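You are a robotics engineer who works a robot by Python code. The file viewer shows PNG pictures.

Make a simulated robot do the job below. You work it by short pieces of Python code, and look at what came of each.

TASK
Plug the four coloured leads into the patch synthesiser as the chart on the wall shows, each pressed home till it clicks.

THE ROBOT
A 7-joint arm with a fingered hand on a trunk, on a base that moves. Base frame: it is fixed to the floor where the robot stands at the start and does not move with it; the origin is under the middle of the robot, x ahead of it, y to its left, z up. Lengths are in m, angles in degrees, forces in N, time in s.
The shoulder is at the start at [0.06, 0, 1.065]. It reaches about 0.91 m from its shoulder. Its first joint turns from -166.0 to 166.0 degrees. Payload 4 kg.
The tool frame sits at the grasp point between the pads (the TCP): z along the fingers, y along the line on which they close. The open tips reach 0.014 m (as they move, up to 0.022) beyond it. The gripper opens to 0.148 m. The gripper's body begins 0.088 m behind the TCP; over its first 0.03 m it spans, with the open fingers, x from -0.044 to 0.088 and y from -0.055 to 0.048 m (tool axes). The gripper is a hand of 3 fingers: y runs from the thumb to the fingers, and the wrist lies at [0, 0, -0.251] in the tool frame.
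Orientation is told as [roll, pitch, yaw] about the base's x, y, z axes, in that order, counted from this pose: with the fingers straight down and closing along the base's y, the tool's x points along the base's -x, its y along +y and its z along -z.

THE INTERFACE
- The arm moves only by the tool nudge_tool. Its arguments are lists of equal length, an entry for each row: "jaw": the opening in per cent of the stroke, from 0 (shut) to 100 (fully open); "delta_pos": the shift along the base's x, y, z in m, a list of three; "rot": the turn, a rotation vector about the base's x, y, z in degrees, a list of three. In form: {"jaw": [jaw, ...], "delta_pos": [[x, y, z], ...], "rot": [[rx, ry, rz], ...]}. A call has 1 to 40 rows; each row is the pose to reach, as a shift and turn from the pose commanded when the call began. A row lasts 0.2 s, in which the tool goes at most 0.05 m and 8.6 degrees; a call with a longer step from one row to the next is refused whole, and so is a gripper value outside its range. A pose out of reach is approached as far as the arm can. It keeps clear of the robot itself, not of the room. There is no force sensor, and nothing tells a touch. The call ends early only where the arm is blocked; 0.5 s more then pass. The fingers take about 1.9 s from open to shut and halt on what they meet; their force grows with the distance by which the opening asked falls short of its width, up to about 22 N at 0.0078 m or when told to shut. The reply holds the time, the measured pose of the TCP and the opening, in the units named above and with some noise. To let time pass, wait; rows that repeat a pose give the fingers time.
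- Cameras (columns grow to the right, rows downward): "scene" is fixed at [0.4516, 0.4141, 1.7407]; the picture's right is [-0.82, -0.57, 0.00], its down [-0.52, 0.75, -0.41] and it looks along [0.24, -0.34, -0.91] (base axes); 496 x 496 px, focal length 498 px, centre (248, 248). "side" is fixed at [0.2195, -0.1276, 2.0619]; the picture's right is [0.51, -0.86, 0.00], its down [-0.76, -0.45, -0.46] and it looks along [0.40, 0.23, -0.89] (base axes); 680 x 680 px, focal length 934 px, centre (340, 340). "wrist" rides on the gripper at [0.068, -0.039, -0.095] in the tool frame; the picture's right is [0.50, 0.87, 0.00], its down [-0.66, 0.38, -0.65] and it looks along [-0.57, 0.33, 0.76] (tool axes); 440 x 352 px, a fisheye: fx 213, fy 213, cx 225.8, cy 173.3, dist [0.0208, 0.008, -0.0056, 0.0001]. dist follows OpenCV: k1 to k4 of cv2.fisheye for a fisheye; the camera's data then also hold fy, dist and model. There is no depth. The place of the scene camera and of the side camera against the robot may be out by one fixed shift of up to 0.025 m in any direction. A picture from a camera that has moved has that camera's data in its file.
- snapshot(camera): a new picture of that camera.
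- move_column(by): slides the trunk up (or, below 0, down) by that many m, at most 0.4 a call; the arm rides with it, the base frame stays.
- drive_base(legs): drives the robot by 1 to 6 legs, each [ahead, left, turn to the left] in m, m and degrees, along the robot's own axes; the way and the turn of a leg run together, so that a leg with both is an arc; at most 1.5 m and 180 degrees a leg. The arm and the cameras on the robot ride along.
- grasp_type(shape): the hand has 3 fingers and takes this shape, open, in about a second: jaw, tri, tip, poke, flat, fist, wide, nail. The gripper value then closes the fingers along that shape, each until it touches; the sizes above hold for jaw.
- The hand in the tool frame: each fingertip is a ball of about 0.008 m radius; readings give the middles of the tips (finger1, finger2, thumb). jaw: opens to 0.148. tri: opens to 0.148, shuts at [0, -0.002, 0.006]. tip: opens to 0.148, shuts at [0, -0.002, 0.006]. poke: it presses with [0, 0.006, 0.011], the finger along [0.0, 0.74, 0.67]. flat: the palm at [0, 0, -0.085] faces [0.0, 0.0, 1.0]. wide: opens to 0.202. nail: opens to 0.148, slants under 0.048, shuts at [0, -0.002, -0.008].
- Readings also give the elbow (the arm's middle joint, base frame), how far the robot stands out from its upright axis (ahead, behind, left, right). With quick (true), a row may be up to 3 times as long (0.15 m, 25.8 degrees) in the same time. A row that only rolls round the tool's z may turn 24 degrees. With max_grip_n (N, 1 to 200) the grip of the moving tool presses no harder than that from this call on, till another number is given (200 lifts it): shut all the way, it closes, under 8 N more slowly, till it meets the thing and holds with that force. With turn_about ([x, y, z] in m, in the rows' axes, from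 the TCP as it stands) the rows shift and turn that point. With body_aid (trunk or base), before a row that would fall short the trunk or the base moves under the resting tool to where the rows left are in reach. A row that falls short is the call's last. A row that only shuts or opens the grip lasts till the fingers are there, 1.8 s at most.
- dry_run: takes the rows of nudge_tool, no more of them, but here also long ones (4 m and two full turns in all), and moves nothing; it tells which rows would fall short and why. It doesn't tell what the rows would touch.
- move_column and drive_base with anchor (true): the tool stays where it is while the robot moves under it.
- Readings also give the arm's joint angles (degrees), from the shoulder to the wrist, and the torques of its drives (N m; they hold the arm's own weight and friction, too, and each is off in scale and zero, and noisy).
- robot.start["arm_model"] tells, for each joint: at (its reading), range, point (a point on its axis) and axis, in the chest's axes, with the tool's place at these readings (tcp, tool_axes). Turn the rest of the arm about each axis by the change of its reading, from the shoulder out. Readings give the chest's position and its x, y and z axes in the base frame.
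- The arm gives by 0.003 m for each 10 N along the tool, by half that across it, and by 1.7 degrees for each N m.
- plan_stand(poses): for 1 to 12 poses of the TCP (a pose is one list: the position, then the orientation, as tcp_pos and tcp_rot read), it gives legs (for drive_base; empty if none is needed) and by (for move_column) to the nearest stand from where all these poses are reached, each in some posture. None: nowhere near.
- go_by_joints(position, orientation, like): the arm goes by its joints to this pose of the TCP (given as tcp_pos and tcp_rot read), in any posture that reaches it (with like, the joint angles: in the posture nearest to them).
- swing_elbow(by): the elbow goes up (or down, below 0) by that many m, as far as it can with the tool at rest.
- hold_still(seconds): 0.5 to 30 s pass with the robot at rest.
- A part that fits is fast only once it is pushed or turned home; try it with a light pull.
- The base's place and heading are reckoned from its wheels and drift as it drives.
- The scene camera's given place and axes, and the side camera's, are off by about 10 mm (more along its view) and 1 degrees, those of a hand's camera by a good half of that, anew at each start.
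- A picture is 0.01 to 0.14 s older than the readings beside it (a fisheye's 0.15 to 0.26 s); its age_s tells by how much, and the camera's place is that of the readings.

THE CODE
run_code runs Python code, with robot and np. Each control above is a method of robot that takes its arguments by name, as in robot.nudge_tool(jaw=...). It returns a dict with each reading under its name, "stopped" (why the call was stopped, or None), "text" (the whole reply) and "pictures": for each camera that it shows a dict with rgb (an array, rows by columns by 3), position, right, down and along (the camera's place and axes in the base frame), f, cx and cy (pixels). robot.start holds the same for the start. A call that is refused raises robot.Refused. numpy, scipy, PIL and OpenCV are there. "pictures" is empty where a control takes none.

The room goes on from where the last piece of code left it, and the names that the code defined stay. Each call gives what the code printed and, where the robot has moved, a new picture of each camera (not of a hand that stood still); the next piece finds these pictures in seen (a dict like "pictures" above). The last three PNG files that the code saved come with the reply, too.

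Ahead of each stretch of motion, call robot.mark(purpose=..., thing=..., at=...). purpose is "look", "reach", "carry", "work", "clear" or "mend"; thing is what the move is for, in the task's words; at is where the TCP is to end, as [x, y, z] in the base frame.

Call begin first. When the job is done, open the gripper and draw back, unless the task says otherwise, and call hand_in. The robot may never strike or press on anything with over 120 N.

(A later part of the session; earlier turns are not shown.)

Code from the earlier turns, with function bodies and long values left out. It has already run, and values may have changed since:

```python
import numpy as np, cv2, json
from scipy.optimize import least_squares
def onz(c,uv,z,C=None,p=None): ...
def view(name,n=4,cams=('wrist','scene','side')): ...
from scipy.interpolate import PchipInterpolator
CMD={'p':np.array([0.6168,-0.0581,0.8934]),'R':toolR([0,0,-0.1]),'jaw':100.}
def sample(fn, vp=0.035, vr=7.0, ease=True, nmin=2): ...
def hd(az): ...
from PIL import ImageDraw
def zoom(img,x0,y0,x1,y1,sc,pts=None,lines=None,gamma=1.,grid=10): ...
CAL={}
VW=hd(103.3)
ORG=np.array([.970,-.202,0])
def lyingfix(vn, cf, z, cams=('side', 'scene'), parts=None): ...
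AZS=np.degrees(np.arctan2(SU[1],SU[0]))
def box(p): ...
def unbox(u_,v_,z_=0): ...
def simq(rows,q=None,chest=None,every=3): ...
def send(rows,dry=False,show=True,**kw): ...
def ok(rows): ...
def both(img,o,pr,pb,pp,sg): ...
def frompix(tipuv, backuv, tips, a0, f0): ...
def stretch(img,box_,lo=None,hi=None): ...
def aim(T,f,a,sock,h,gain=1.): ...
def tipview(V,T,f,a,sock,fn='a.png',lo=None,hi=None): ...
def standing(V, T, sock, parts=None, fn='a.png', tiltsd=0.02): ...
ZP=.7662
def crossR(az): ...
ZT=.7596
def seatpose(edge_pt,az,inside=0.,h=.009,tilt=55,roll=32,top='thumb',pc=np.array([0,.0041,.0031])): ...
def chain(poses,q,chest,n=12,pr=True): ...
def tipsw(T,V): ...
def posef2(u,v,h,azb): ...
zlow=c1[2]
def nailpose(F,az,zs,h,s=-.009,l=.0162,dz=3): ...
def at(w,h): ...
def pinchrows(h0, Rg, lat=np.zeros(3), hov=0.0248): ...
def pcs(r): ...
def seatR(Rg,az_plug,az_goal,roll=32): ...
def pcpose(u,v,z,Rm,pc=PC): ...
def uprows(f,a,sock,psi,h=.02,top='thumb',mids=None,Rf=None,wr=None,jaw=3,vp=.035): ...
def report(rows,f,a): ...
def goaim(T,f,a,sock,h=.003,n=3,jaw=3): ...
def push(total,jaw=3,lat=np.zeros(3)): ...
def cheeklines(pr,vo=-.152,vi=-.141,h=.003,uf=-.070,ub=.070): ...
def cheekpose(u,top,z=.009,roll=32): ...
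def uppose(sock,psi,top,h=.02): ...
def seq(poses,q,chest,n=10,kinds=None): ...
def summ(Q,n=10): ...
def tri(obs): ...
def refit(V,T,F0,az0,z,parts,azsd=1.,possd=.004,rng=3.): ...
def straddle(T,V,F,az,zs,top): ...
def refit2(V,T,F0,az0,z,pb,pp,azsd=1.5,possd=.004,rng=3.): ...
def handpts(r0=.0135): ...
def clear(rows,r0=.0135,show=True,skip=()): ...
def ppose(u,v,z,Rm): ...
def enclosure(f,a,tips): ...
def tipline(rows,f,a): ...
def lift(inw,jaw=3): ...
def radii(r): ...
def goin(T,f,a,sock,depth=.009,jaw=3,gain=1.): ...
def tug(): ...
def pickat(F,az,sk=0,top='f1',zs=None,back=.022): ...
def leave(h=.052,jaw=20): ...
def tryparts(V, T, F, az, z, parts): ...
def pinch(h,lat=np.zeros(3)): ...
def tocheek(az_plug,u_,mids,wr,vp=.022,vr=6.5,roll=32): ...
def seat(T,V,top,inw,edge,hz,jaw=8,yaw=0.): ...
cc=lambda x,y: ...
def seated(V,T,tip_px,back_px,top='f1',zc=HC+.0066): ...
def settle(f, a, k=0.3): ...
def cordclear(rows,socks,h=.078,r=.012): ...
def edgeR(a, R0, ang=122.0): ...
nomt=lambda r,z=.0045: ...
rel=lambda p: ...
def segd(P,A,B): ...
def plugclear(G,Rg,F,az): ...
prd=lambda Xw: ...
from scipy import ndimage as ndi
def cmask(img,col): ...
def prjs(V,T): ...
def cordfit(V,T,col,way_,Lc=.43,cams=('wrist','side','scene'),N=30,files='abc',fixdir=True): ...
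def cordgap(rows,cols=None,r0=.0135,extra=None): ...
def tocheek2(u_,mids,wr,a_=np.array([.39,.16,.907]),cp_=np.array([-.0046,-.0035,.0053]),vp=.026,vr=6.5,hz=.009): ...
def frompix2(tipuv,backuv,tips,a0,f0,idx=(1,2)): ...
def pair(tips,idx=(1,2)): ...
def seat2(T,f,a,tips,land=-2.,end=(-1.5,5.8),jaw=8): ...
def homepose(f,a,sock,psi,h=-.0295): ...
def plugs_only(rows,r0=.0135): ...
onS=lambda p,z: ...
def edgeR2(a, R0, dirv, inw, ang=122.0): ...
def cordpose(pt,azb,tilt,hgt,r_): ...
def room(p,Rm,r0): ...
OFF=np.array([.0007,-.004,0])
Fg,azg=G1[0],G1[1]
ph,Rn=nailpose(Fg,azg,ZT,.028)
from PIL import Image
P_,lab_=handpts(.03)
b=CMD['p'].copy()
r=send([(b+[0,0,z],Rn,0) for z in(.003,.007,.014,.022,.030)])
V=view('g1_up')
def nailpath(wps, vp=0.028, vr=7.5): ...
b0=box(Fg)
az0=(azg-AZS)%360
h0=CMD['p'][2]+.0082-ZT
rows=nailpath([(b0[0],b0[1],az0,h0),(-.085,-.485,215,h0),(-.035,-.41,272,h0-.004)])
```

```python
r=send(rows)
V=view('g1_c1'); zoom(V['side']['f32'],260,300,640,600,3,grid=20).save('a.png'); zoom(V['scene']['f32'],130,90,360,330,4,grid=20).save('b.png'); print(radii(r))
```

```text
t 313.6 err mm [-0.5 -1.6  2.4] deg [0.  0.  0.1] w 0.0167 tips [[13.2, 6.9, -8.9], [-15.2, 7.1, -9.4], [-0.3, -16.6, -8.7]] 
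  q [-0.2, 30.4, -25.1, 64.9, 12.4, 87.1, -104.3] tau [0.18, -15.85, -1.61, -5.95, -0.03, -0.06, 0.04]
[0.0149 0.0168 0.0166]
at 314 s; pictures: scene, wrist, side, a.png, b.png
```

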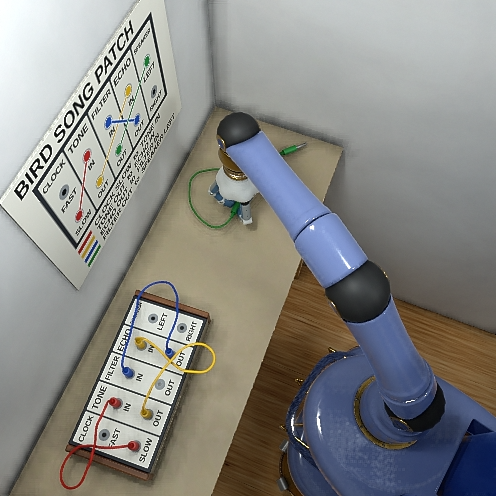

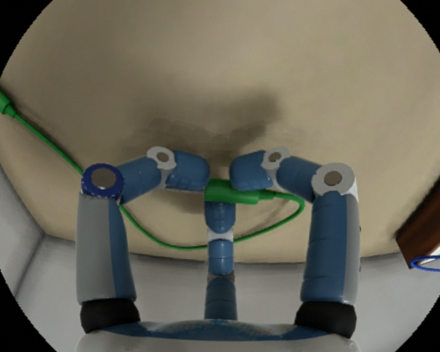

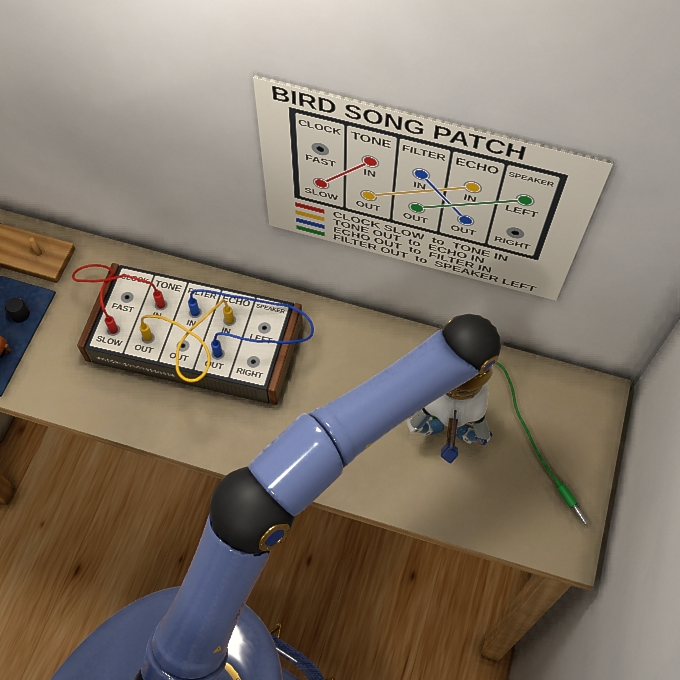

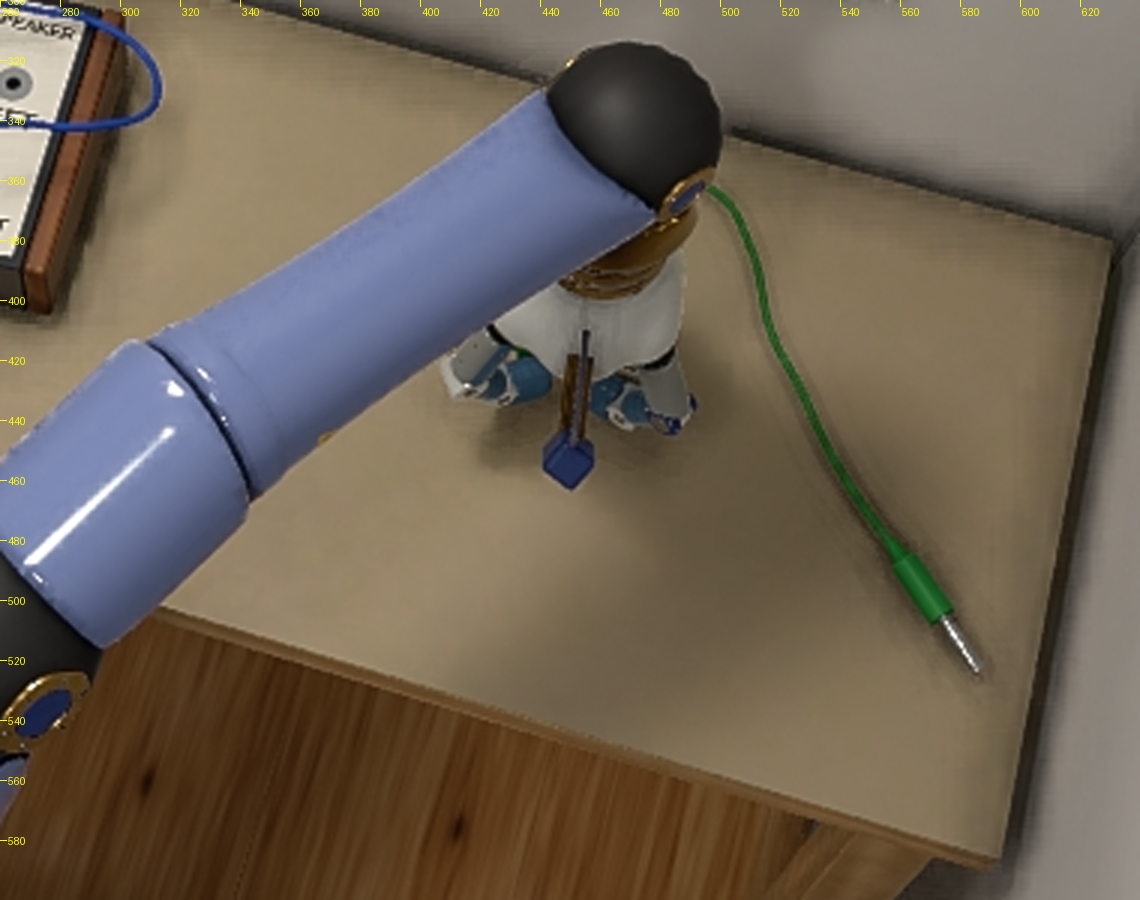

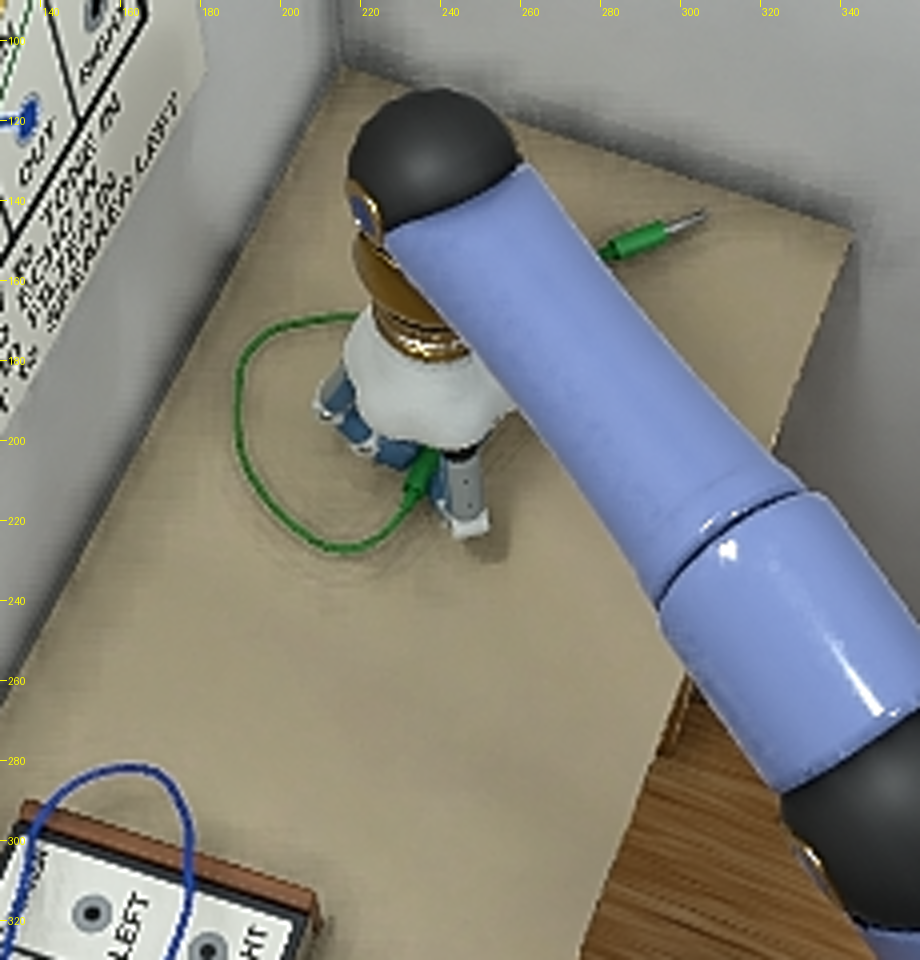

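```python
from scipy.optimize import minimize
# rest shape from the side picture before the pick (pixels of the doubled picture)
px=np.array([[1096,953],[1105,925],[1117,890],[1126,855],[1130,815],[1140,785],[1160,760],[1192,746],[1218,757],[1232,785],[1229,818],[1214,855],[1197,895],[1178,930],[1165,968]])/2
Rr=np.array([box(onz('side',p,ZT+.003,CAL['C']))[:2] for p in px])
Rr=np.vstack([box(Fg-.044*hd(azg))[:2],Rr[1:-1],box(np.array([.7317,-.2169,ZP])-.044*hd(-171.8))[:2]])
from scipy.interpolate import CubicSpline
d=np.r_[0,np.cumsum(np.linalg.norm(np.diff(Rr,axis=0),axis=1))]; print('length',d[-1])
NS=28; Pr=CubicSpline(d,Rr)(np.linspace(0,d[-1],NS+1)); dsg=np.linalg.norm(np.diff(Pr,axis=0),axis=1).mean()
th=np.unwrap(np.arctan2(*np.diff(Pr,axis=0).T[::-1])); th=ndi.gaussian_filter1d(th,.7,mode='nearest')
TH0=np.r_[np.radians(171.3-180),th,np.radians(171.5-360)]; KAP=np.diff(TH0); print(np.degrees(TH0).round(0))
LEN=np.r_[.044,[dsg]*NS,.044]
def chain(x): return x[:2]+np.vstack([[0,0],np.cumsum(LEN[:,None]*np.c_[np.cos(x[2:]),np.sin(x[2:])],axis=0)])
def step(x,held,EI,mp,air=.09,eps=3e-4):
    P0=chain(x); w=np.r_[mp*.6,mp*.4,[dsg]*(NS-1),mp*.4,mp*.6]; x=x.copy()
    if held is not None:
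        x[:3]=held; s=np.r_[0,0,np.arange(1,NS+2)*dsg]; w=w*np.clip((s-air*.6)/(air*.8),0,1)
    k=3 if held is not None else 0
    def f(y):
        z=np.r_[x[:k],y]; z_=z.copy(); P=chain(z); D=P-P0; n=np.sqrt((D**2).sum(1)+eps**2); b=np.diff(z[2:])-KAP
        wl=np.maximum(P[:,0]-.122,0); ch=np.where(np.abs(P[:,0]-.005)<.075,np.maximum(P[:,1]+.152,0),0)
        E=EI*(b**2).sum()/(2*dsg)+(w*n).sum()+50*(wl**2).sum()+5*(ch**2).sum()
        G=w[:,None]*D/n[:,None]; G[:,0]+=100*wl; G[:,1]+=10*ch; C=np.cumsum(G[::-1],axis=0)[::-1]
        g=np.r_[C[0],LEN*(-np.sin(z[2:])*C[1:,0]+np.cos(z[2:])*C[1:,1])]; g[3:]+=EI*b/dsg; g[2:-1]-=EI*b/dsg
        return E*1e3,g[k:]*1e3
    so=minimize(f,x[k:],jac=True,method='L-BFGS-B',options=dict(maxiter=400,maxcor=30)); return np.r_[x[:k],so.x]
def simpath(x,wps,EI,mp,n=None,air=.09):
    W=np.array(wps,float); d=np.r_[0,np.cumsum(np.maximum(np.linalg.norm(np.diff(W[:,:2],axis=0),axis=1)/.008,np.abs(np.diff(W[:,2]))/5))]; fp=PchipInterpolator(d,W)
    for t in np.linspace(0,d[-1],int(d[-1])+2)[1:]:
        u_,v_,az=fp(t); x=step(x,[u_,v_,np.radians(az-180)],EI,mp,air)
    return x
x0=np.r_[box(Fg)[:2],TH0]
def drawc(xs,fn,cols=None,sc=1500):
    im=Image.new('RGB',(int(.72*sc),int(.4*sc)),'white'); dr=ImageDraw.Draw(im); m=lambda p:((.05-p[1])*sc,(.15-p[0])*sc)
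    dr.rectangle([m((.078,.05)),m((-.068,-.15))],outline='black'); dr.line([m((.125,.05)),m((.125,-.65)),m((-.2,-.65)),m((-.2,.05))],fill='black')
    for x,c in zip(xs,cols or ['green','red','blue','orange','purple','gray','cyan']):
        P=chain(x); dr.line([m(p) for p in P],fill=c,width=2); dr.line([m(P[0]),m(P[1])],fill=c,width=10); dr.line([m(P[-1]),m(P[-2])],fill=c,width=5)
    return im,dr,m
import time; t0=time.time()
done=[(b0[0],b0[1],az0),(-.085,-.485,215),(-.035,-.41,272)]
res=[simpath(x0,done,EI,mp) for EI,mp in[(3e-4,.3),(1e-3,.3),(1e-3,1.),(3e-3,1.)]]
print(time.time()-t0)
im,dr,m=drawc([x0]+res,'a.png')
obs=[box(onz('side',p,ZT+.003,CAL['C']))[:2] for p in [(497,363),(509,380),(517,412),(535,448),(559,482),(574,506)]]+[box(onz('scene',p,ZT+z,CAL['C']))[:2] for p,z in [((218,169),.003),((196,173),.003),((189,190),.004),((197,214),.01),((215,227),.018),((232,216),.028)]]
for p in obs: X_,Y_=m(p); dr.ellipse([X_-5,Y_-5,X_+5,Y_+5],fill='black')
im.save('a.png')
```

```text
length 0.41001840651280685
[  -9.   -5.   -7.   -9.   -8.   -6.   -1.    2.   -0.   -7.  -16.  -26.  -37.  -55.  -82. -114. -143. -164. -179. -188. -193. -194. -194. -195. -197. -198.
 -197. -192. -186. -188.]
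1.9181504249572754
at 314 s; pictures: a.png
```

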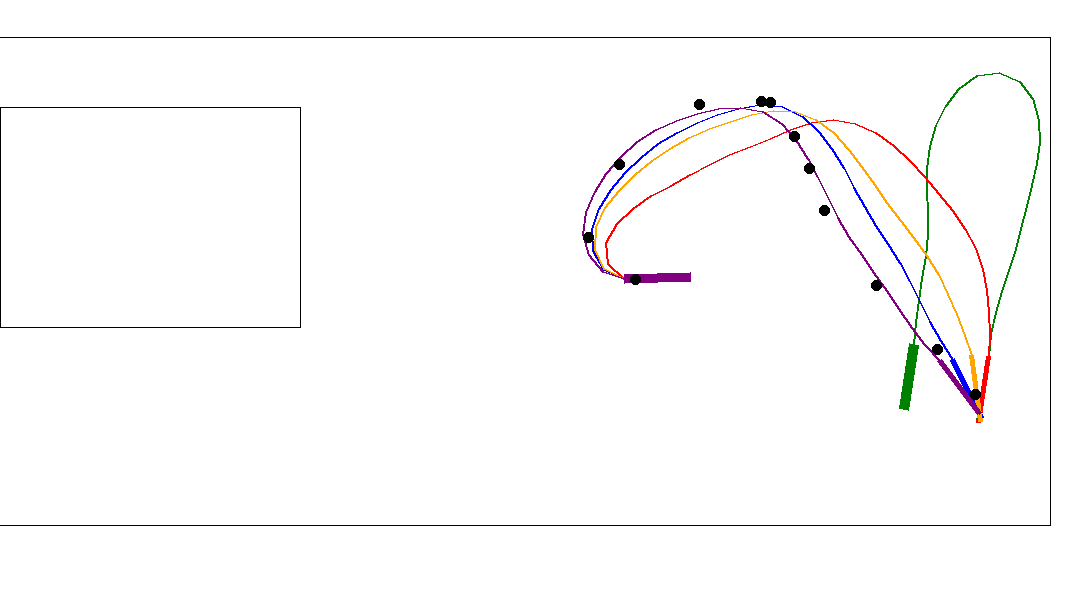

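```python
obs=np.array(obs)
def dist(x):
    P=chain(x); Q=np.vstack([P[:-1]+(P[1:]-P[:-1])*t for t in(0,.25,.5,.75)]+[P[-1:]]); return np.sqrt((np.linalg.norm(obs[:,None]-Q[None],axis=2).min(1)**2).mean()), P[-1]
MOD={}
for EI in(2e-3,3e-3,5e-3,8e-3,1.5e-2):
    for mp in(.3,.6,1.,2.,4.):
        x=simpath(x0,done,EI,mp); MOD[EI,mp]=x; e,pe=dist(x); print(EI,mp,round(e*1000,1),(np.linalg.norm(pe-obs[5])*1000).round(0),end=' | ')
    print()
```

```text
0.002 0.3 7.6 13.0 | 0.002 0.6 5.1 13.0 | 0.002 1.0 7.7 16.0 | 0.002 2.0 13.1 18.0 | 0.002 4.0 21.4 18.0 | 
0.003 0.3 41.8 85.0 | 0.003 0.6 8.1 9.0 | 0.003 1.0 4.7 13.0 | 0.003 2.0 7.4 17.0 | 0.003 4.0 14.6 18.0 | 
0.005 0.3 77.5 156.0 | 0.005 0.6 52.4 107.0 | 0.005 1.0 18.8 31.0 | 0.005 2.0 5.4 14.0 | 0.005 4.0 7.2 17.0 | 
0.008 0.3 93.0 186.0 | 0.008 0.6 81.1 166.0 | 0.008 1.0 61.8 126.0 | 0.008 2.0 11.7 11.0 | 0.008 4.0 5.8 15.0 | 
0.015 0.3 102.5 204.0 | 0.015 0.6 97.2 197.0 | 0.015 1.0 90.1 185.0 | 0.015 2.0 67.6 137.0 | 0.015 4.0 12.2 10.0 |
at 314 s; pictures: none, as the robot has not moved
```

```python
cur=(-.035,-.41,272)
def trial(wps,keys=((2e-3,.6),(3e-3,1.),(5e-3,2.))):
    out=[]
    for k in keys:
        x=simpath(MOD[k],[cur]+wps,*k); xh=x.copy()
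        for air in(.05,.02): x=step(x,x[:3],*k,air=air)
        for _ in range(4): x=step(x,None,*k)
        P=chain(x); out.append((xh,x)); print('   g1',(P[0]*1000).round(0),round(np.degrees(x[2])+180),'g2',(P[-1]*1000).round(0),round(np.degrees(x[-1])%360),'umin',round(P[:,0].min(),3),end='')
    print(); return out
C_={'plan':[(0,-.36,320)],
 'back':[(-.04,-.27,285)],
 'back2':[(-.07,-.30,290),(-.05,-.25,310)],
 'front':[(-.11,-.33,290),(-.10,-.26,310),(-.03,-.29,325)],
 'front2':[(-.13,-.32,290),(-.12,-.22,300),(-.04,-.29,320)],
 'left':[(-.02,-.30,290),(0,-.25,320)]}
RES={}
for k,w in C_.items(): print(k); RES[k]=trial(w)
ims=[drawc([MOD[3e-3,1.],RES[k][1][0],RES[k][1][1]],'a',cols=['gray','red','blue'],sc=750)[0] for k in C_]
im=Image.new('RGB',(ims[0].width*2,ims[0].height*3),'white')
for i,a_ in enumerate(ims): im.paste(a_,((i%2)*a_.width,(i//2)*a_.height))
im.save('a.png')
```

```text
plan
   g1 [ -72. -309.] 149 g2 [-100. -576.] 234 umin -0.1   g1 [ -71. -308.] 147 g2 [ -98. -571.] 231 umin -0.098   g1 [ -63. -302.] 135 g2 [-106. -581.] 231 umin -0.106
back
   g1 [ -88. -204.] 146 g2 [ -81. -538.] 247 umin -0.088   g1 [ -86. -212.] 147 g2 [ -81. -535.] 246 umin -0.086   g1 [ -48. -262.] 141 g2 [ -88. -543.] 233 umin -0.088
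back2
   g1 [-118. -198.] 154 g2 [ -79. -509.] 253 umin -0.118   g1 [-118. -198.] 154 g2 [ -79. -503.] 251 umin -0.118   g1 [ -79. -228.] 145 g2 [ -85. -512.] 239 umin -0.085
front
   g1 [-110. -266.] 182 g2 [ -88. -487.] 241 umin -0.11   g1 [-110. -261.] 175 g2 [ -88. -484.] 238 umin -0.11   g1 [-106. -249.] 158 g2 [ -95. -503.] 238 umin -0.106
front2
   g1 [-113. -283.] 208 g2 [ -91. -463.] 242 umin -0.113   g1 [-117. -273.] 194 g2 [ -92. -463.] 238 umin -0.117   g1 [-117. -259.] 176 g2 [ -97. -480.] 237 umin -0.117
left
   g1 [ -73. -202.] 154 g2 [ -59. -492.] 246 umin -0.073   g1 [ -73. -203.] 154 g2 [ -58. -486.] 246 umin -0.073   g1 [ -63. -200.] 142 g2 [ -65. -496.] 243 umin -0.065
at 314 s; pictures: a.png
```

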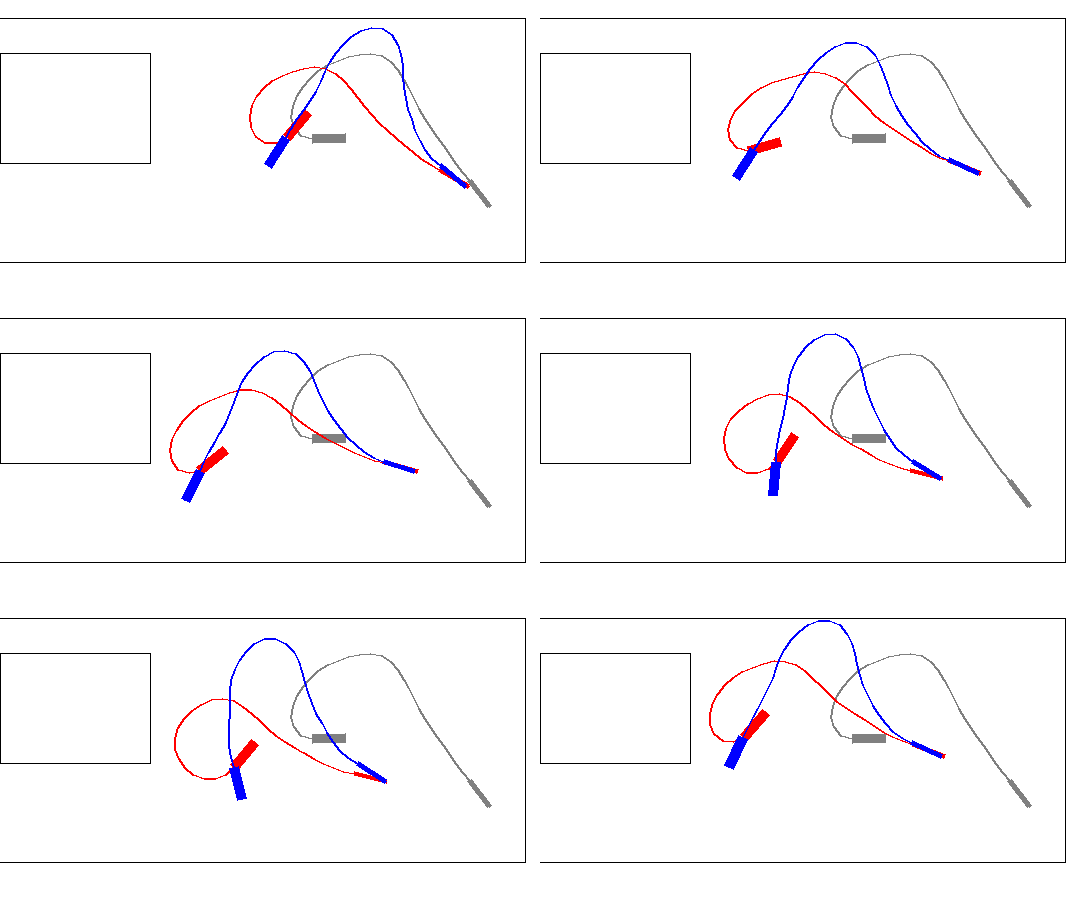

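```python
C_={'a':[(.01,-.30,280),(.01,-.22,290),(-.08,-.25,300),(-.11,-.37,305),(-.09,-.49,305)],
 'b':[(.03,-.30,260),(.04,-.21,260),(-.05,-.24,290),(-.10,-.36,305),(-.08,-.47,305)],
 'c':[(-.02,-.30,280),(-.04,-.20,290),(-.11,-.25,300),(-.125,-.36,305),(-.11,-.46,305)],
 'd':[(-.09,-.45,290),(-.14,-.54,305),(-.14,-.58,305)],
 'e':[(-.02,-.32,280),(-.03,-.26,290),(-.10,-.31,300),(-.125,-.42,305),(-.11,-.53,305)],
 'f':[(.04,-.30,240),(.055,-.21,230),(-.03,-.24,280),(-.085,-.36,305),(-.07,-.46,310)]}
def grid(C_):
    RES={}
    for k,w in C_.items(): print(k); RES[k]=trial(w)
    ims=[]
    for k in C_:
        im,dr,m=drawc([MOD[3e-3,1.],RES[k][1][0],RES[k][1][1]],'a',cols=['gray','red','blue'],sc=750); dr.line([m(p) for p in [cur]+C_[k]],fill='green'); dr.text((5,280),k,fill='black'); ims.append(im)
    im=Image.new('RGB',(ims[0].width*2,ims[0].height*3),'white')
    for i,a_ in enumerate(ims): im.paste(a_,((i%2)*a_.width,(i//2)*a_.height))
    im.save('a.png'); return RES
RES=grid(C_)
```

```text
a
   g1 [ -91. -490.] 291 g2 [ -28. -463.] 272 umin -0.141   g1 [ -91. -490.] 294 g2 [ -28. -462.] 277 umin -0.151   g1 [ -91. -490.] 297 g2 [ -38. -473.] 276 umin -0.152
b
   g1 [ -81. -471.] 290 g2 [ -20. -470.] 269 umin -0.115   g1 [ -81. -471.] 293 g2 [ -21. -470.] 272 umin -0.123   g1 [ -81. -471.] 296 g2 [ -27. -479.] 272 umin -0.126
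c
   g1 [-111. -461.] 290 g2 [ -43. -462.] 270 umin -0.143   g1 [-111. -461.] 293 g2 [ -43. -461.] 274 umin -0.15   g1 [-111. -461.] 296 g2 [ -51. -470.] 273 umin -0.153
d
   g1 [-143. -583.] 285 g2 [-116. -602.] 249 umin -0.161   g1 [-141. -581.] 291 g2 [-117. -601.] 256 umin -0.168   g1 [-141. -581.] 295 g2 [-119. -601.] 258 umin -0.177
e
   g1 [-111. -530.] 291 g2 [ -59. -510.] 267 umin -0.156   g1 [-111. -530.] 294 g2 [ -60. -509.] 272 umin -0.167   g1 [-111. -530.] 297 g2 [ -69. -519.] 271 umin -0.17
f
   g1 [ -73. -465.] 292 g2 [ -27. -485.] 263 umin -0.102   g1 [ -71. -462.] 296 g2 [ -28. -486.] 266 umin -0.109   g1 [ -71. -461.] 301 g2 [ -35. -496.] 266 umin -0.113
at 314 s; pictures: a.png
```

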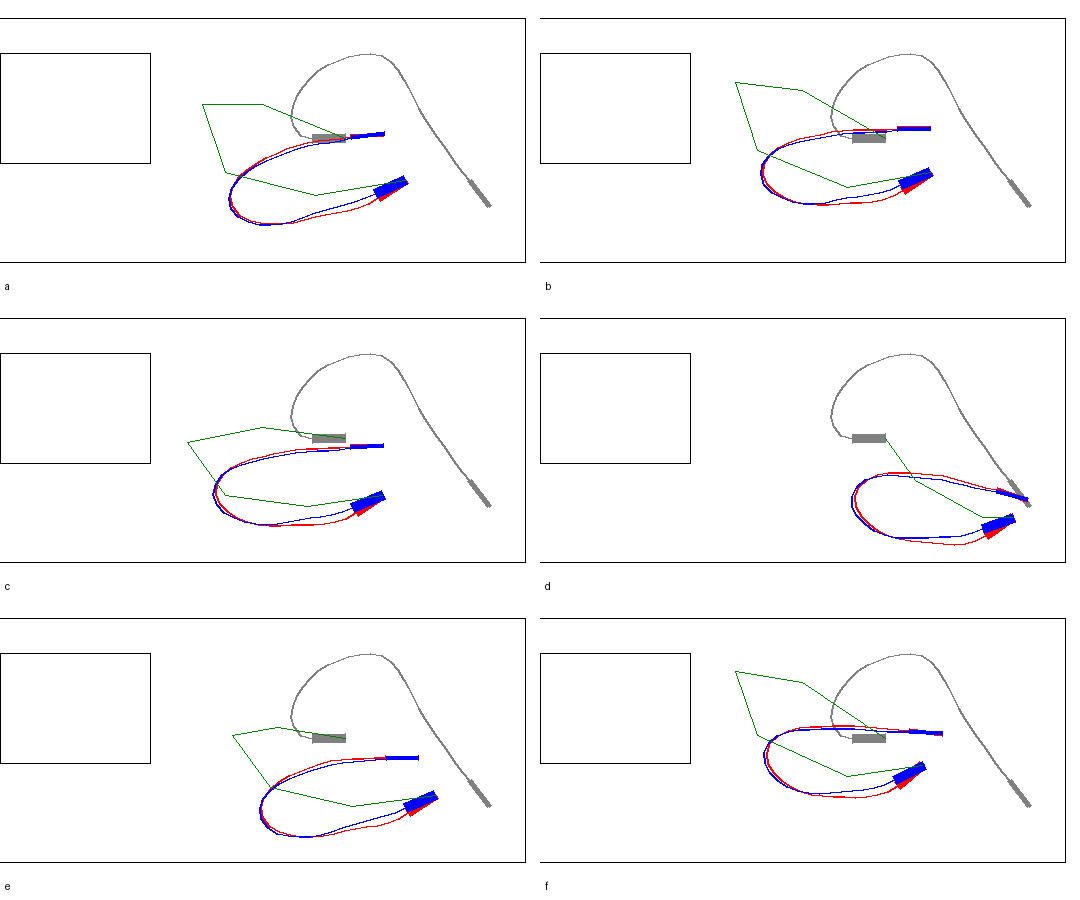

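```python
C_={'g':[(-.005,-.32,275),(-.005,-.255,285),(-.08,-.26,300),(-.11,-.37,310),(-.085,-.50,310)],
 'h':[(.02,-.33,262),(.025,-.255,265),(-.06,-.255,295),(-.11,-.36,310),(-.08,-.51,310)],
 'i':[(.0,-.32,275),(.0,-.255,285),(-.07,-.24,300),(-.135,-.19,305),(-.14,-.30,305),(-.11,-.45,310)],
 'j':[(.0,-.32,275),(.0,-.255,285),(-.08,-.25,300),(-.125,-.35,315),(-.085,-.52,320)],
 'k':[(.0,-.32,275),(.0,-.255,285),(-.08,-.25,300),(-.125,-.35,305),(-.10,-.52,305)],
 'l':[(-.03,-.32,280),(-.06,-.24,295),(-.135,-.16,305),(-.15,-.28,305),(-.125,-.44,310)]}
RES=grid(C_)
```

```text
g
   g1 [ -86. -501.] 295 g2 [ -46. -491.] 268 umin -0.139   g1 [ -86. -501.] 298 g2 [ -47. -491.] 272 umin -0.148   g1 [ -86. -501.] 302 g2 [ -57. -504.] 271 umin -0.151
h
   g1 [ -81. -510.] 296 g2 [ -33. -490.] 272 umin -0.141   g1 [ -81. -510.] 299 g2 [ -34. -491.] 276 umin -0.15   g1 [ -81. -511.] 302 g2 [ -46. -504.] 274 umin -0.151
i
   g1 [-111. -451.] 295 g2 [ -38. -442.] 279 umin -0.16   g1 [-111. -451.] 298 g2 [ -40. -441.] 282 umin -0.167   g1 [-111. -451.] 302 g2 [ -49. -450.] 281 umin -0.171
j
   g1 [ -86. -520.] 305 g2 [ -39. -483.] 281 umin -0.178   g1 [ -85. -520.] 308 g2 [ -41. -483.] 286 umin -0.19   g1 [ -85. -520.] 312 g2 [ -52. -497.] 284 umin -0.192
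k
   g1 [-101. -520.] 293 g2 [ -41. -484.] 274 umin -0.159   g1 [-101. -520.] 296 g2 [ -42. -485.] 278 umin -0.169   g1 [-101. -520.] 298 g2 [ -52. -498.] 276 umin -0.169
l
   g1 [-126. -441.] 295 g2 [ -55. -432.] 278 umin -0.175   g1 [-126. -441.] 298 g2 [ -53. -428.] 282 umin -0.183   g1 [-126. -441.] 301 g2 [ -60. -431.] 282 umin -0.189
at 314 s; pictures: a.png
```

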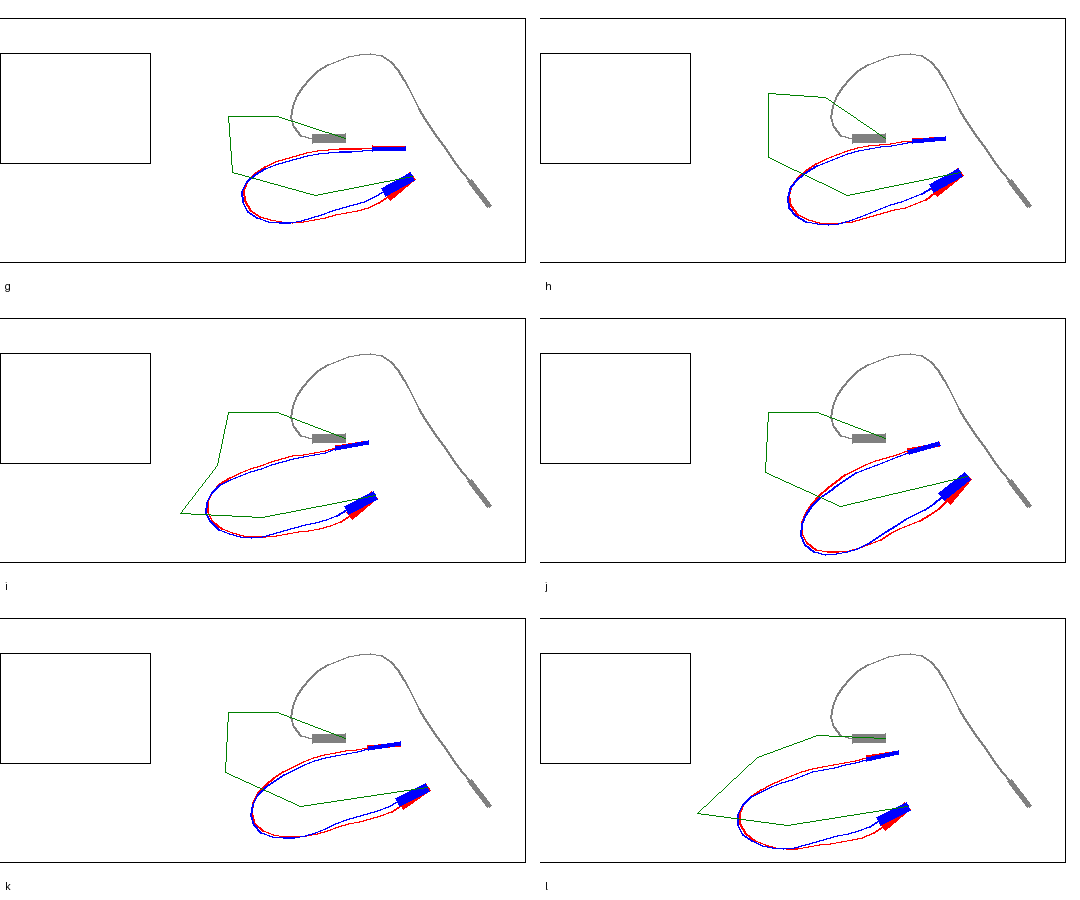

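```python
h1=h0-.004
outl=[(-.008,-.325,278),(-.015,-.262,287),(-.07,-.235,298),(-.125,-.20,303)]
rows=nailpath([cur+(h1,)]+[w+(h1,) for w in outl],vp=.026)
print(len(rows)); clear(rows,r0=.017); cordgap(rows,r0=.017); simq(rows); print(ok(rows))
_=trial(outl+[(-.135,-.30,305),(-.105,-.455,310)])
```

```text
13
1:table/f10 12 | 2:table/f10 12 | 3:table/f10 12 | 4:table/f10 12 | 5:table/f10 12 | 6:table/f10 12 | 7:table/f10 12 | 8:table/f10 12 | 9:table/f10 12 | 10:table/f10 12 | 11:table/f10 12 | 12:table/f10 12 | 13:table/f10 12
1:b/f12 184 | 2:b/f12 166 | 3:b/f12 142 | 4:b/body 119 | 5:b/body 97 | 6:b/f22 73 | 7:b/f22 46 | 8:b/f22 37 | 9:b/f22 43 | 10:b/f22 53 | 11:b/f22 65 | 12:b/f22 76 | 13:b/f22 80
1 [  -1.   31.  -25.   65.   12.   87. -104.] 0.0
4 [  -8.   28.  -23.   68.   11.   86. -100.] 0.0
7 [ -16.   22.  -20.   77.    7.   82. -101.] 0.0
10 [ -19.    8.  -18.   95.    3.   77. -108.] 0.0
13 [ -22.   -0.  -16.  104.   -0.   76. -107.] 0.0
every row is in reach
True
   g1 [-106. -456.] 296 g2 [ -43. -451.] 276 umin -0.154   g1 [-106. -456.] 298 g2 [ -44. -451.] 279 umin -0.162   g1 [-106. -456.] 302 g2 [ -54. -462.] 277 umin -0.165
at 314 s; pictures: scene, wrist, side
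```

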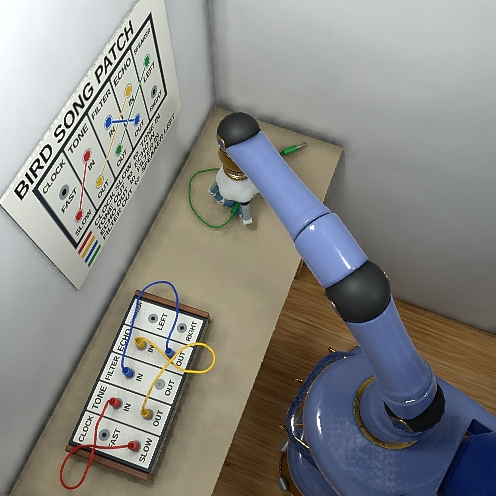

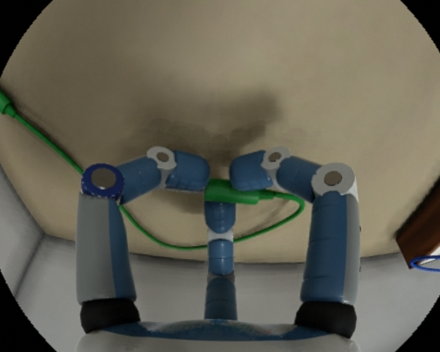

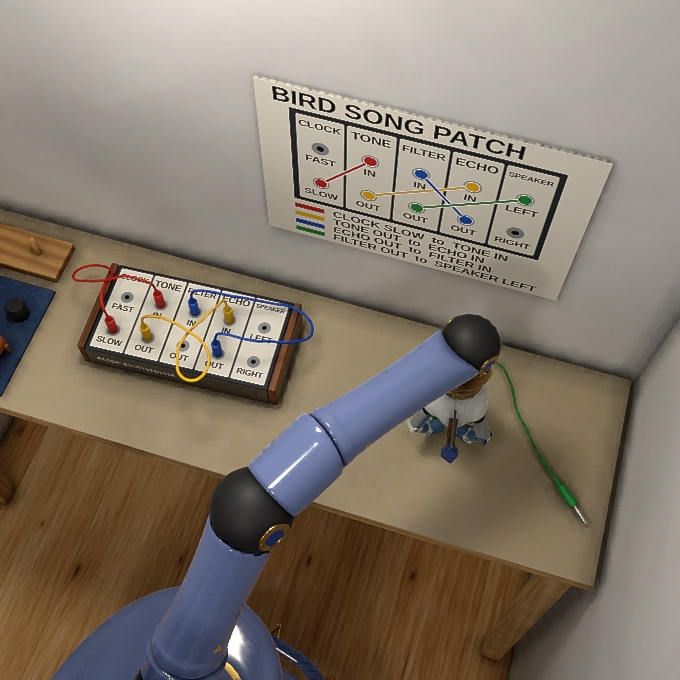

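```python
rm=[room(p+OFF,Rm,.017) for p,Rm,_ in rows]; print(rm[5:])
if min(int(s.split()[-1]) for s in rm)>12:
    robot.mark(purpose='carry',thing='green lead',at=[float(v) for v in nailpose(unbox(-.105,-.455,0),AZS+310,ZT,.008)[0]])
    r=send(rows)
    V=view('g1_c2'); zoom(V['side']['f32'],220,300,600,600,3,grid=20).save('a.png'); zoom(V['scene']['f32'],130,130,360,370,4,grid=20).save('b.png'); print(radii(r))
```

```text
['wall f22 92 synth f12 84', 'wall f22 100 synth f12 63', 'wall f22 123 synth f12 56', 'wall f22 149 synth f22 50', 'wall f22 173 synth f22 37', 'wall f22 197 synth f22 23', 'wall f22 213 synth f22 19', 'wall f22 221 synth f22 21']
t 316.7 err mm [-2.2 -1.3 -0.5] deg [-0.1 -0.   0.1] w 0.0171 tips [[13.2, 6.9, -8.9], [-15.2, 7.1, -9.4], [-0.3, -16.6, -8.7]] 
  q [-22.3, -0.7, -16.1, 105.2, -0.3, 75.5, -106.8] tau [0.67, -7.34, -0.22, -6.57, 0.05, 0.06, 0.0]
[0.0149 0.0168 0.0166]
at 317 s; pictures: scene, wrist, side, a.png, b.png
```

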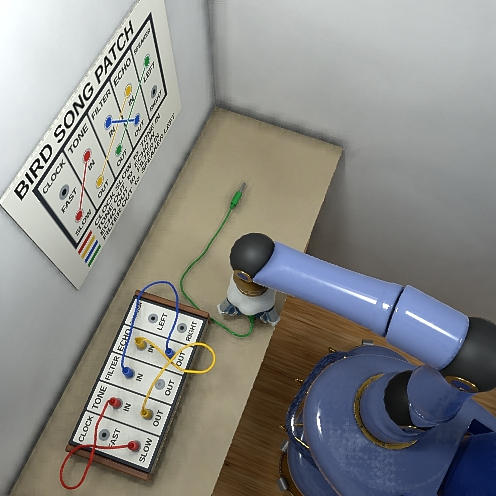

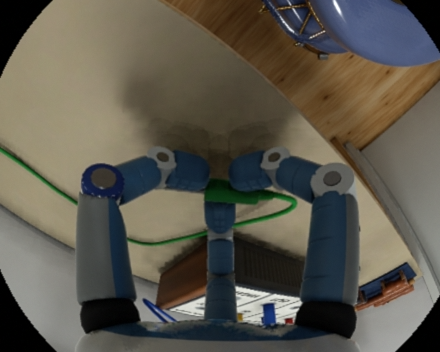

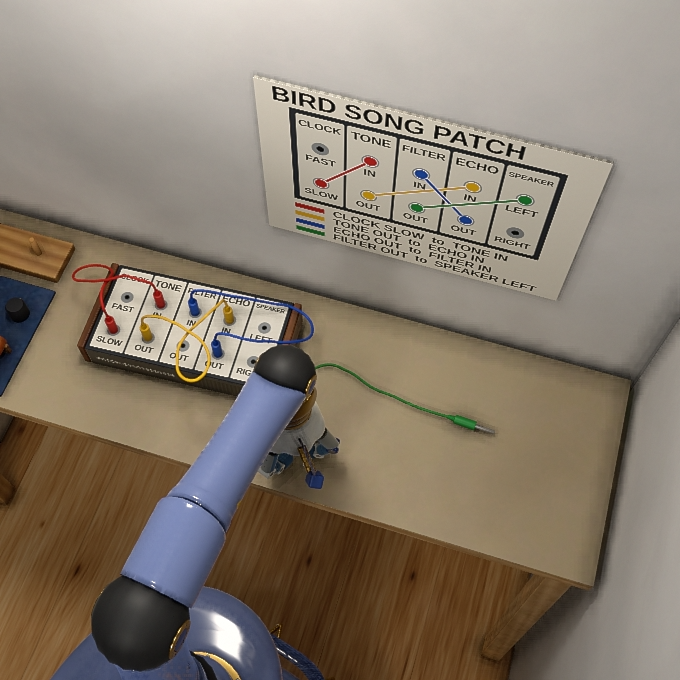

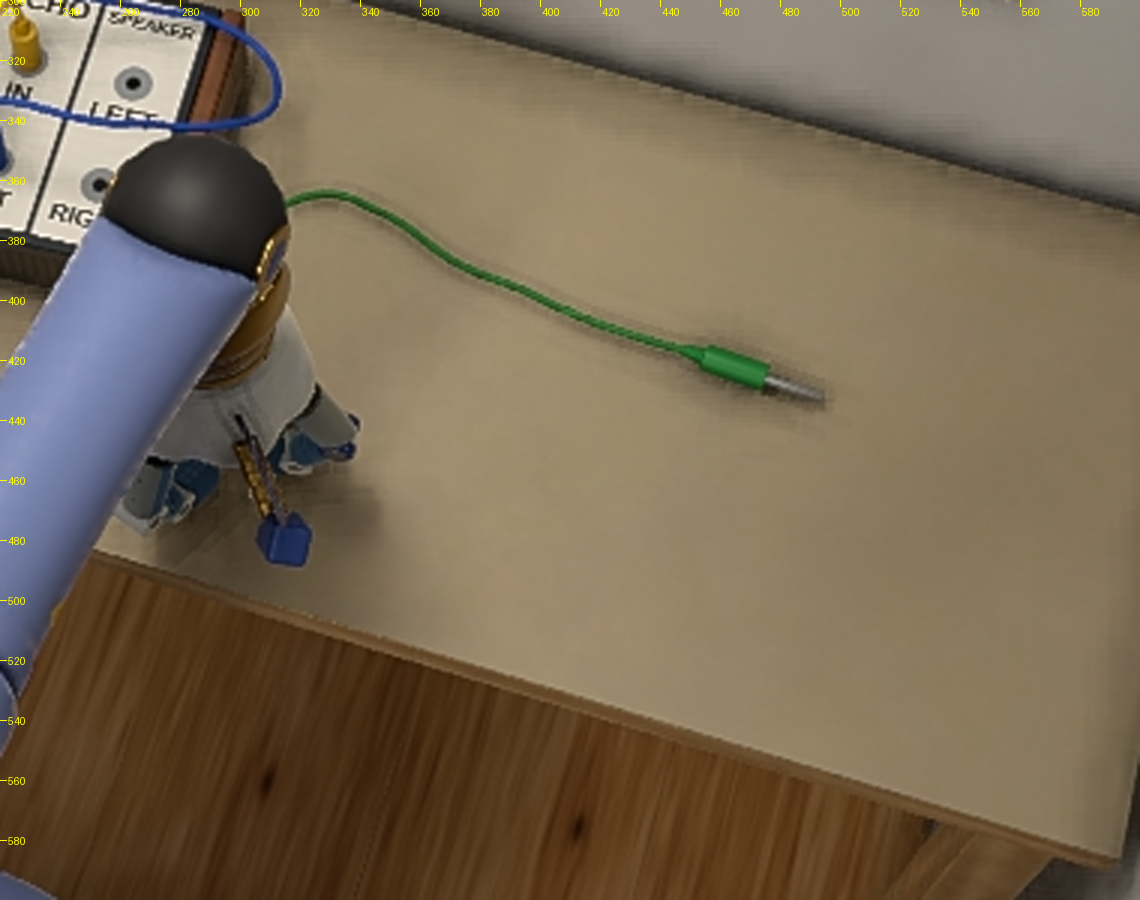

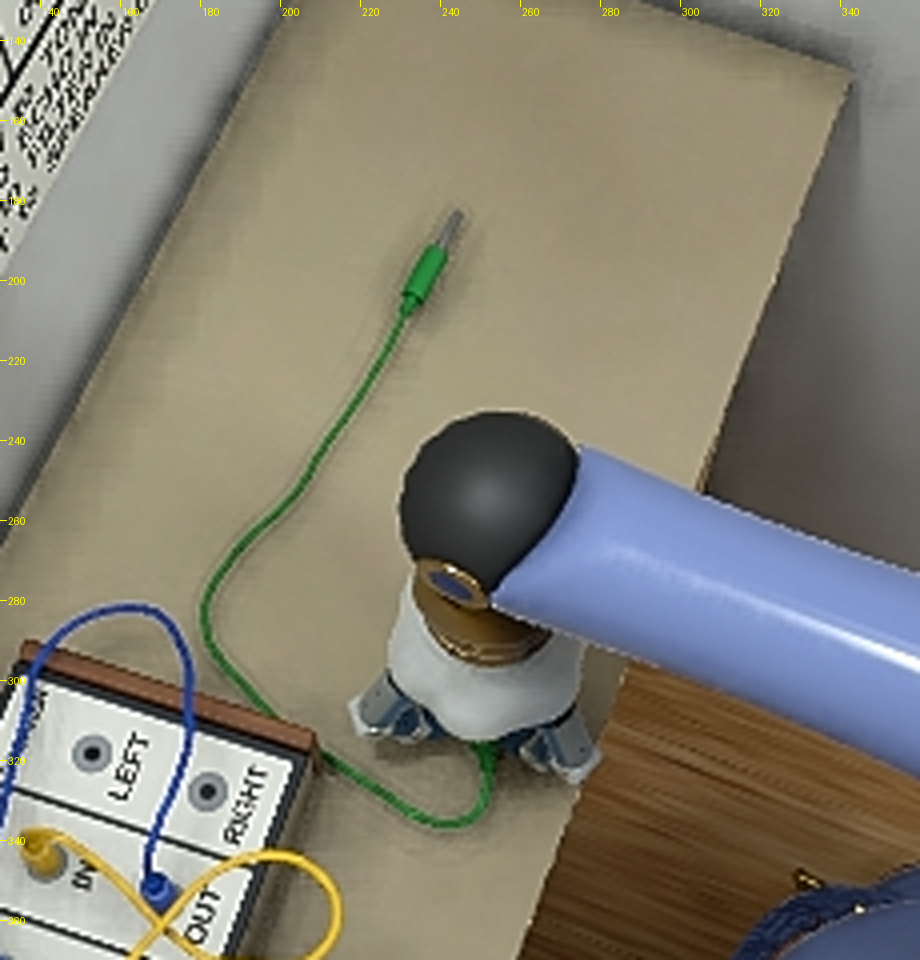

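```python
F2,az2,ims=lyingfix('g1_c2',('side',(475.5,426),(454,418.5)),ZP); print(box(F2),(az2-AZS)%360)
KEYS=((2e-3,.6),(3e-3,1.),(5e-3,2.))
MOD2={}
for k in KEYS:
    x=simpath(MOD[k],[cur]+outl,*k); P=chain(x); print(k,P[-1],np.degrees(x[-1])%360)
    # pull the model's far end onto the measured plug
    tgt=np.array([box(F2-.044*hd(az2))[:2],box(F2)[:2]])
    so=least_squares(lambda y:np.r_[(chain(np.r_[x[:3],y])[-2:]-tgt).ravel()/.001,(np.diff(np.r_[x[2],y])-np.diff(x[2:]))/.1],x[3:]); MOD2[k]=np.r_[x[:3],so.x]
MOD1=MOD; MOD=MOD2; cur=outl[-1]
C_={'m':[(-.125,-.30,305),(-.075,-.45,310)],
 'n':[(-.125,-.30,310),(-.065,-.46,320)],
 'o':[(-.125,-.30,310),(-.08,-.46,315)],
 'p':[(-.125,-.30,315),(-.11,-.40,325),(-.06,-.475,328)],
 'q':[(-.13,-.30,310),(-.115,-.41,320),(-.07,-.475,320)],
 'r':[(-.12,-.30,305),(-.085,-.44,305)]}
RES=grid(C_)
```

```text
front [ 0.7842 -0.0384  0.7662] [-0.1432  0.202   0.7662] az -79.4 cost 18.6
[-0.0288 -0.4435 -0.0478] 263.85138438484177
(0.002, 0.6) [-0.0446 -0.4588] 268.31786465510527
(0.003, 1.0) [-0.0463 -0.4593] 269.0448279509954
(0.005, 2.0) [-0.0555 -0.4707] 268.98124237933143
m
   g1 [ -76. -451.] 297 g2 [ -26. -438.] 275 umin -0.134   g1 [ -76. -451.] 300 g2 [ -26. -437.] 279 umin -0.143   g1 [ -75. -451.] 303 g2 [ -25. -438.] 281 umin -0.149
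n
   g1 [ -66. -461.] 305 g2 [ -25. -438.] 279 umin -0.152   g1 [ -65. -461.] 308 g2 [ -24. -437.] 284 umin -0.162   g1 [ -65. -461.] 312 g2 [ -25. -438.] 286 umin -0.169
o
   g1 [ -81. -461.] 301 g2 [ -25. -438.] 279 umin -0.152   g1 [ -81. -461.] 303 g2 [ -24. -437.] 284 umin -0.161   g1 [ -80. -461.] 307 g2 [ -25. -437.] 286 umin -0.167
p
   g1 [ -60. -476.] 313 g2 [ -23. -437.] 288 umin -0.178   g1 [ -60. -475.] 317 g2 [ -23. -436.] 294 umin -0.19   g1 [ -60. -475.] 320 g2 [ -24. -436.] 297 umin -0.197
q
   g1 [ -71. -475.] 307 g2 [ -23. -437.] 286 umin -0.17   g1 [ -70. -475.] 310 g2 [ -23. -436.] 291 umin -0.181   g1 [ -70. -475.] 313 g2 [ -24. -437.] 294 umin -0.188
r
   g1 [ -86. -441.] 292 g2 [ -26. -438.] 273 umin -0.127   g1 [ -86. -441.] 295 g2 [ -26. -437.] 276 umin -0.134   g1 [ -86. -441.] 298 g2 [ -26. -438.] 278 umin -0.139
at 317 s; pictures: a.png
```

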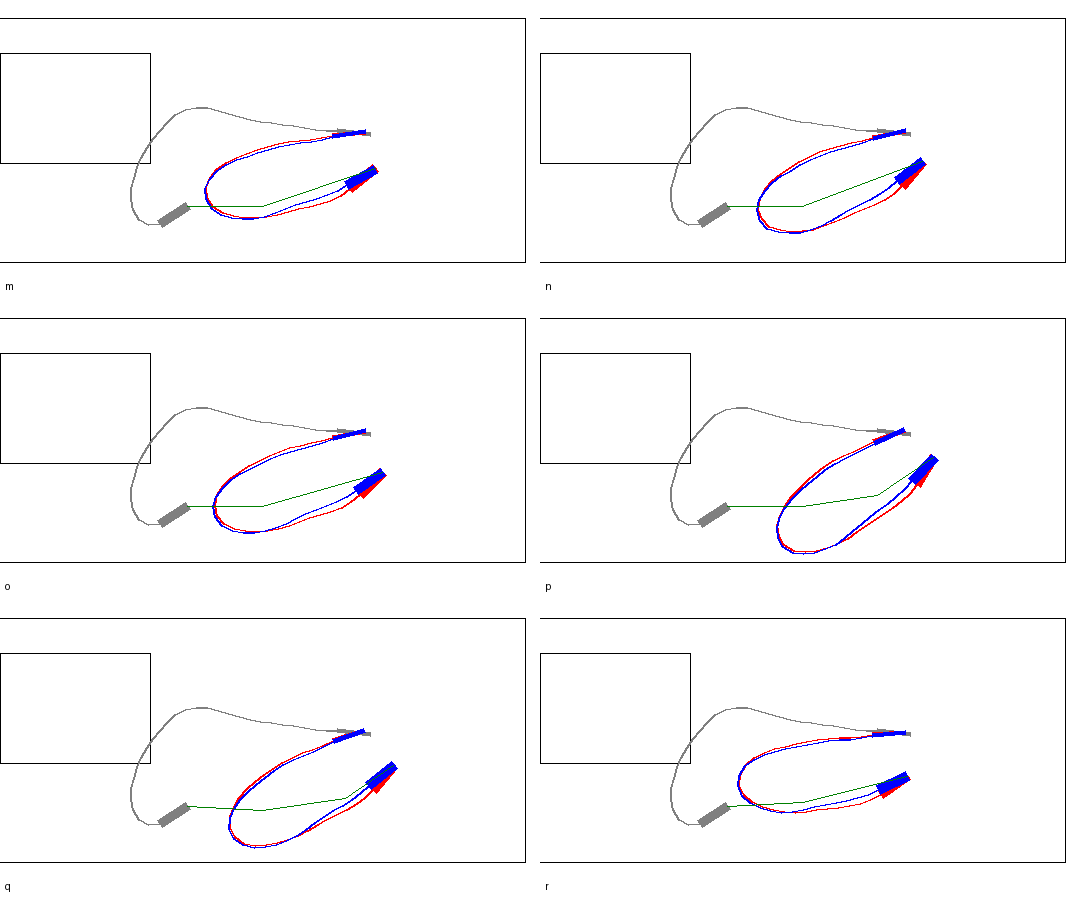

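```python
rows=nailpath([cur+(h1,),(-.128,-.30,309,h1),(-.108,-.405,313,h1-.003),(-.084,-.452,314,.020),(-.078,-.462,314,.0093)],vp=.028)
# a soft landing
pe=rows[-1]; rows=rows[:-1]+[(pe[0]+[0,0,.002],pe[1],0),pe]
print(len(rows),[round(p[2],4) for p,_,_ in rows]); print([room(p+OFF,Rm,.017) for p,Rm,_ in rows[:3]]); simq(rows)
if ok(rows):
    r=send(rows)
    V=view('g1_c3'); zoom(V['side']['f32'],260,320,600,600,3,grid=20).save('a.png'); zoom(V['scene']['f32'],160,130,360,340,4,grid=20).save('b.png'); print(radii(r))
```

```text
13 [np.float64(0.7827), np.float64(0.7827), np.float64(0.7827), np.float64(0.7827), np.float64(0.7827), np.float64(0.7823), np.float64(0.7815), np.float64(0.7804), np.float64(0.7788), np.float64(0.775), np.float64(0.7679), np.float64(0.7627), np.float64(0.7607)]
['wall f22 222 synth f22 27', 'wall f22 222 synth f22 44', 'wall f22 223 synth f22 68']
1 [ -21.   -0.  -17.  105.   -0.   75. -109.] 0.0
4 [ -15.    4.  -23.  101.    1.   76. -126.] 0.0
7 [  -6.   12.  -26.   91.    6.   78. -143.] 0.0
10 [   4.   25.  -27.   75.   11.   82. -153.] 0.0
13 [   7.   30.  -26.   70.   13.   83. -155.] 0.0
every row is in reach
t 319.8 err mm [-2.5 -1.3  0.5] deg [0.  0.1 0.1] w 0.0172 tips [[13.2, 6.9, -8.9], [-15.2, 7.1, -9.4], [-0.3, -16.6, -8.7]] 
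  q [5.4, 30.3, -28.5, 70.0, 14.1, 83.0, -156.2] tau [-0.34, -15.69, -1.67, -6.08, -0.1, -0.08, 0.07]
[0.0149 0.0168 0.0166]
at 320 s; pictures: scene, wrist, side, a.png, b.png
```

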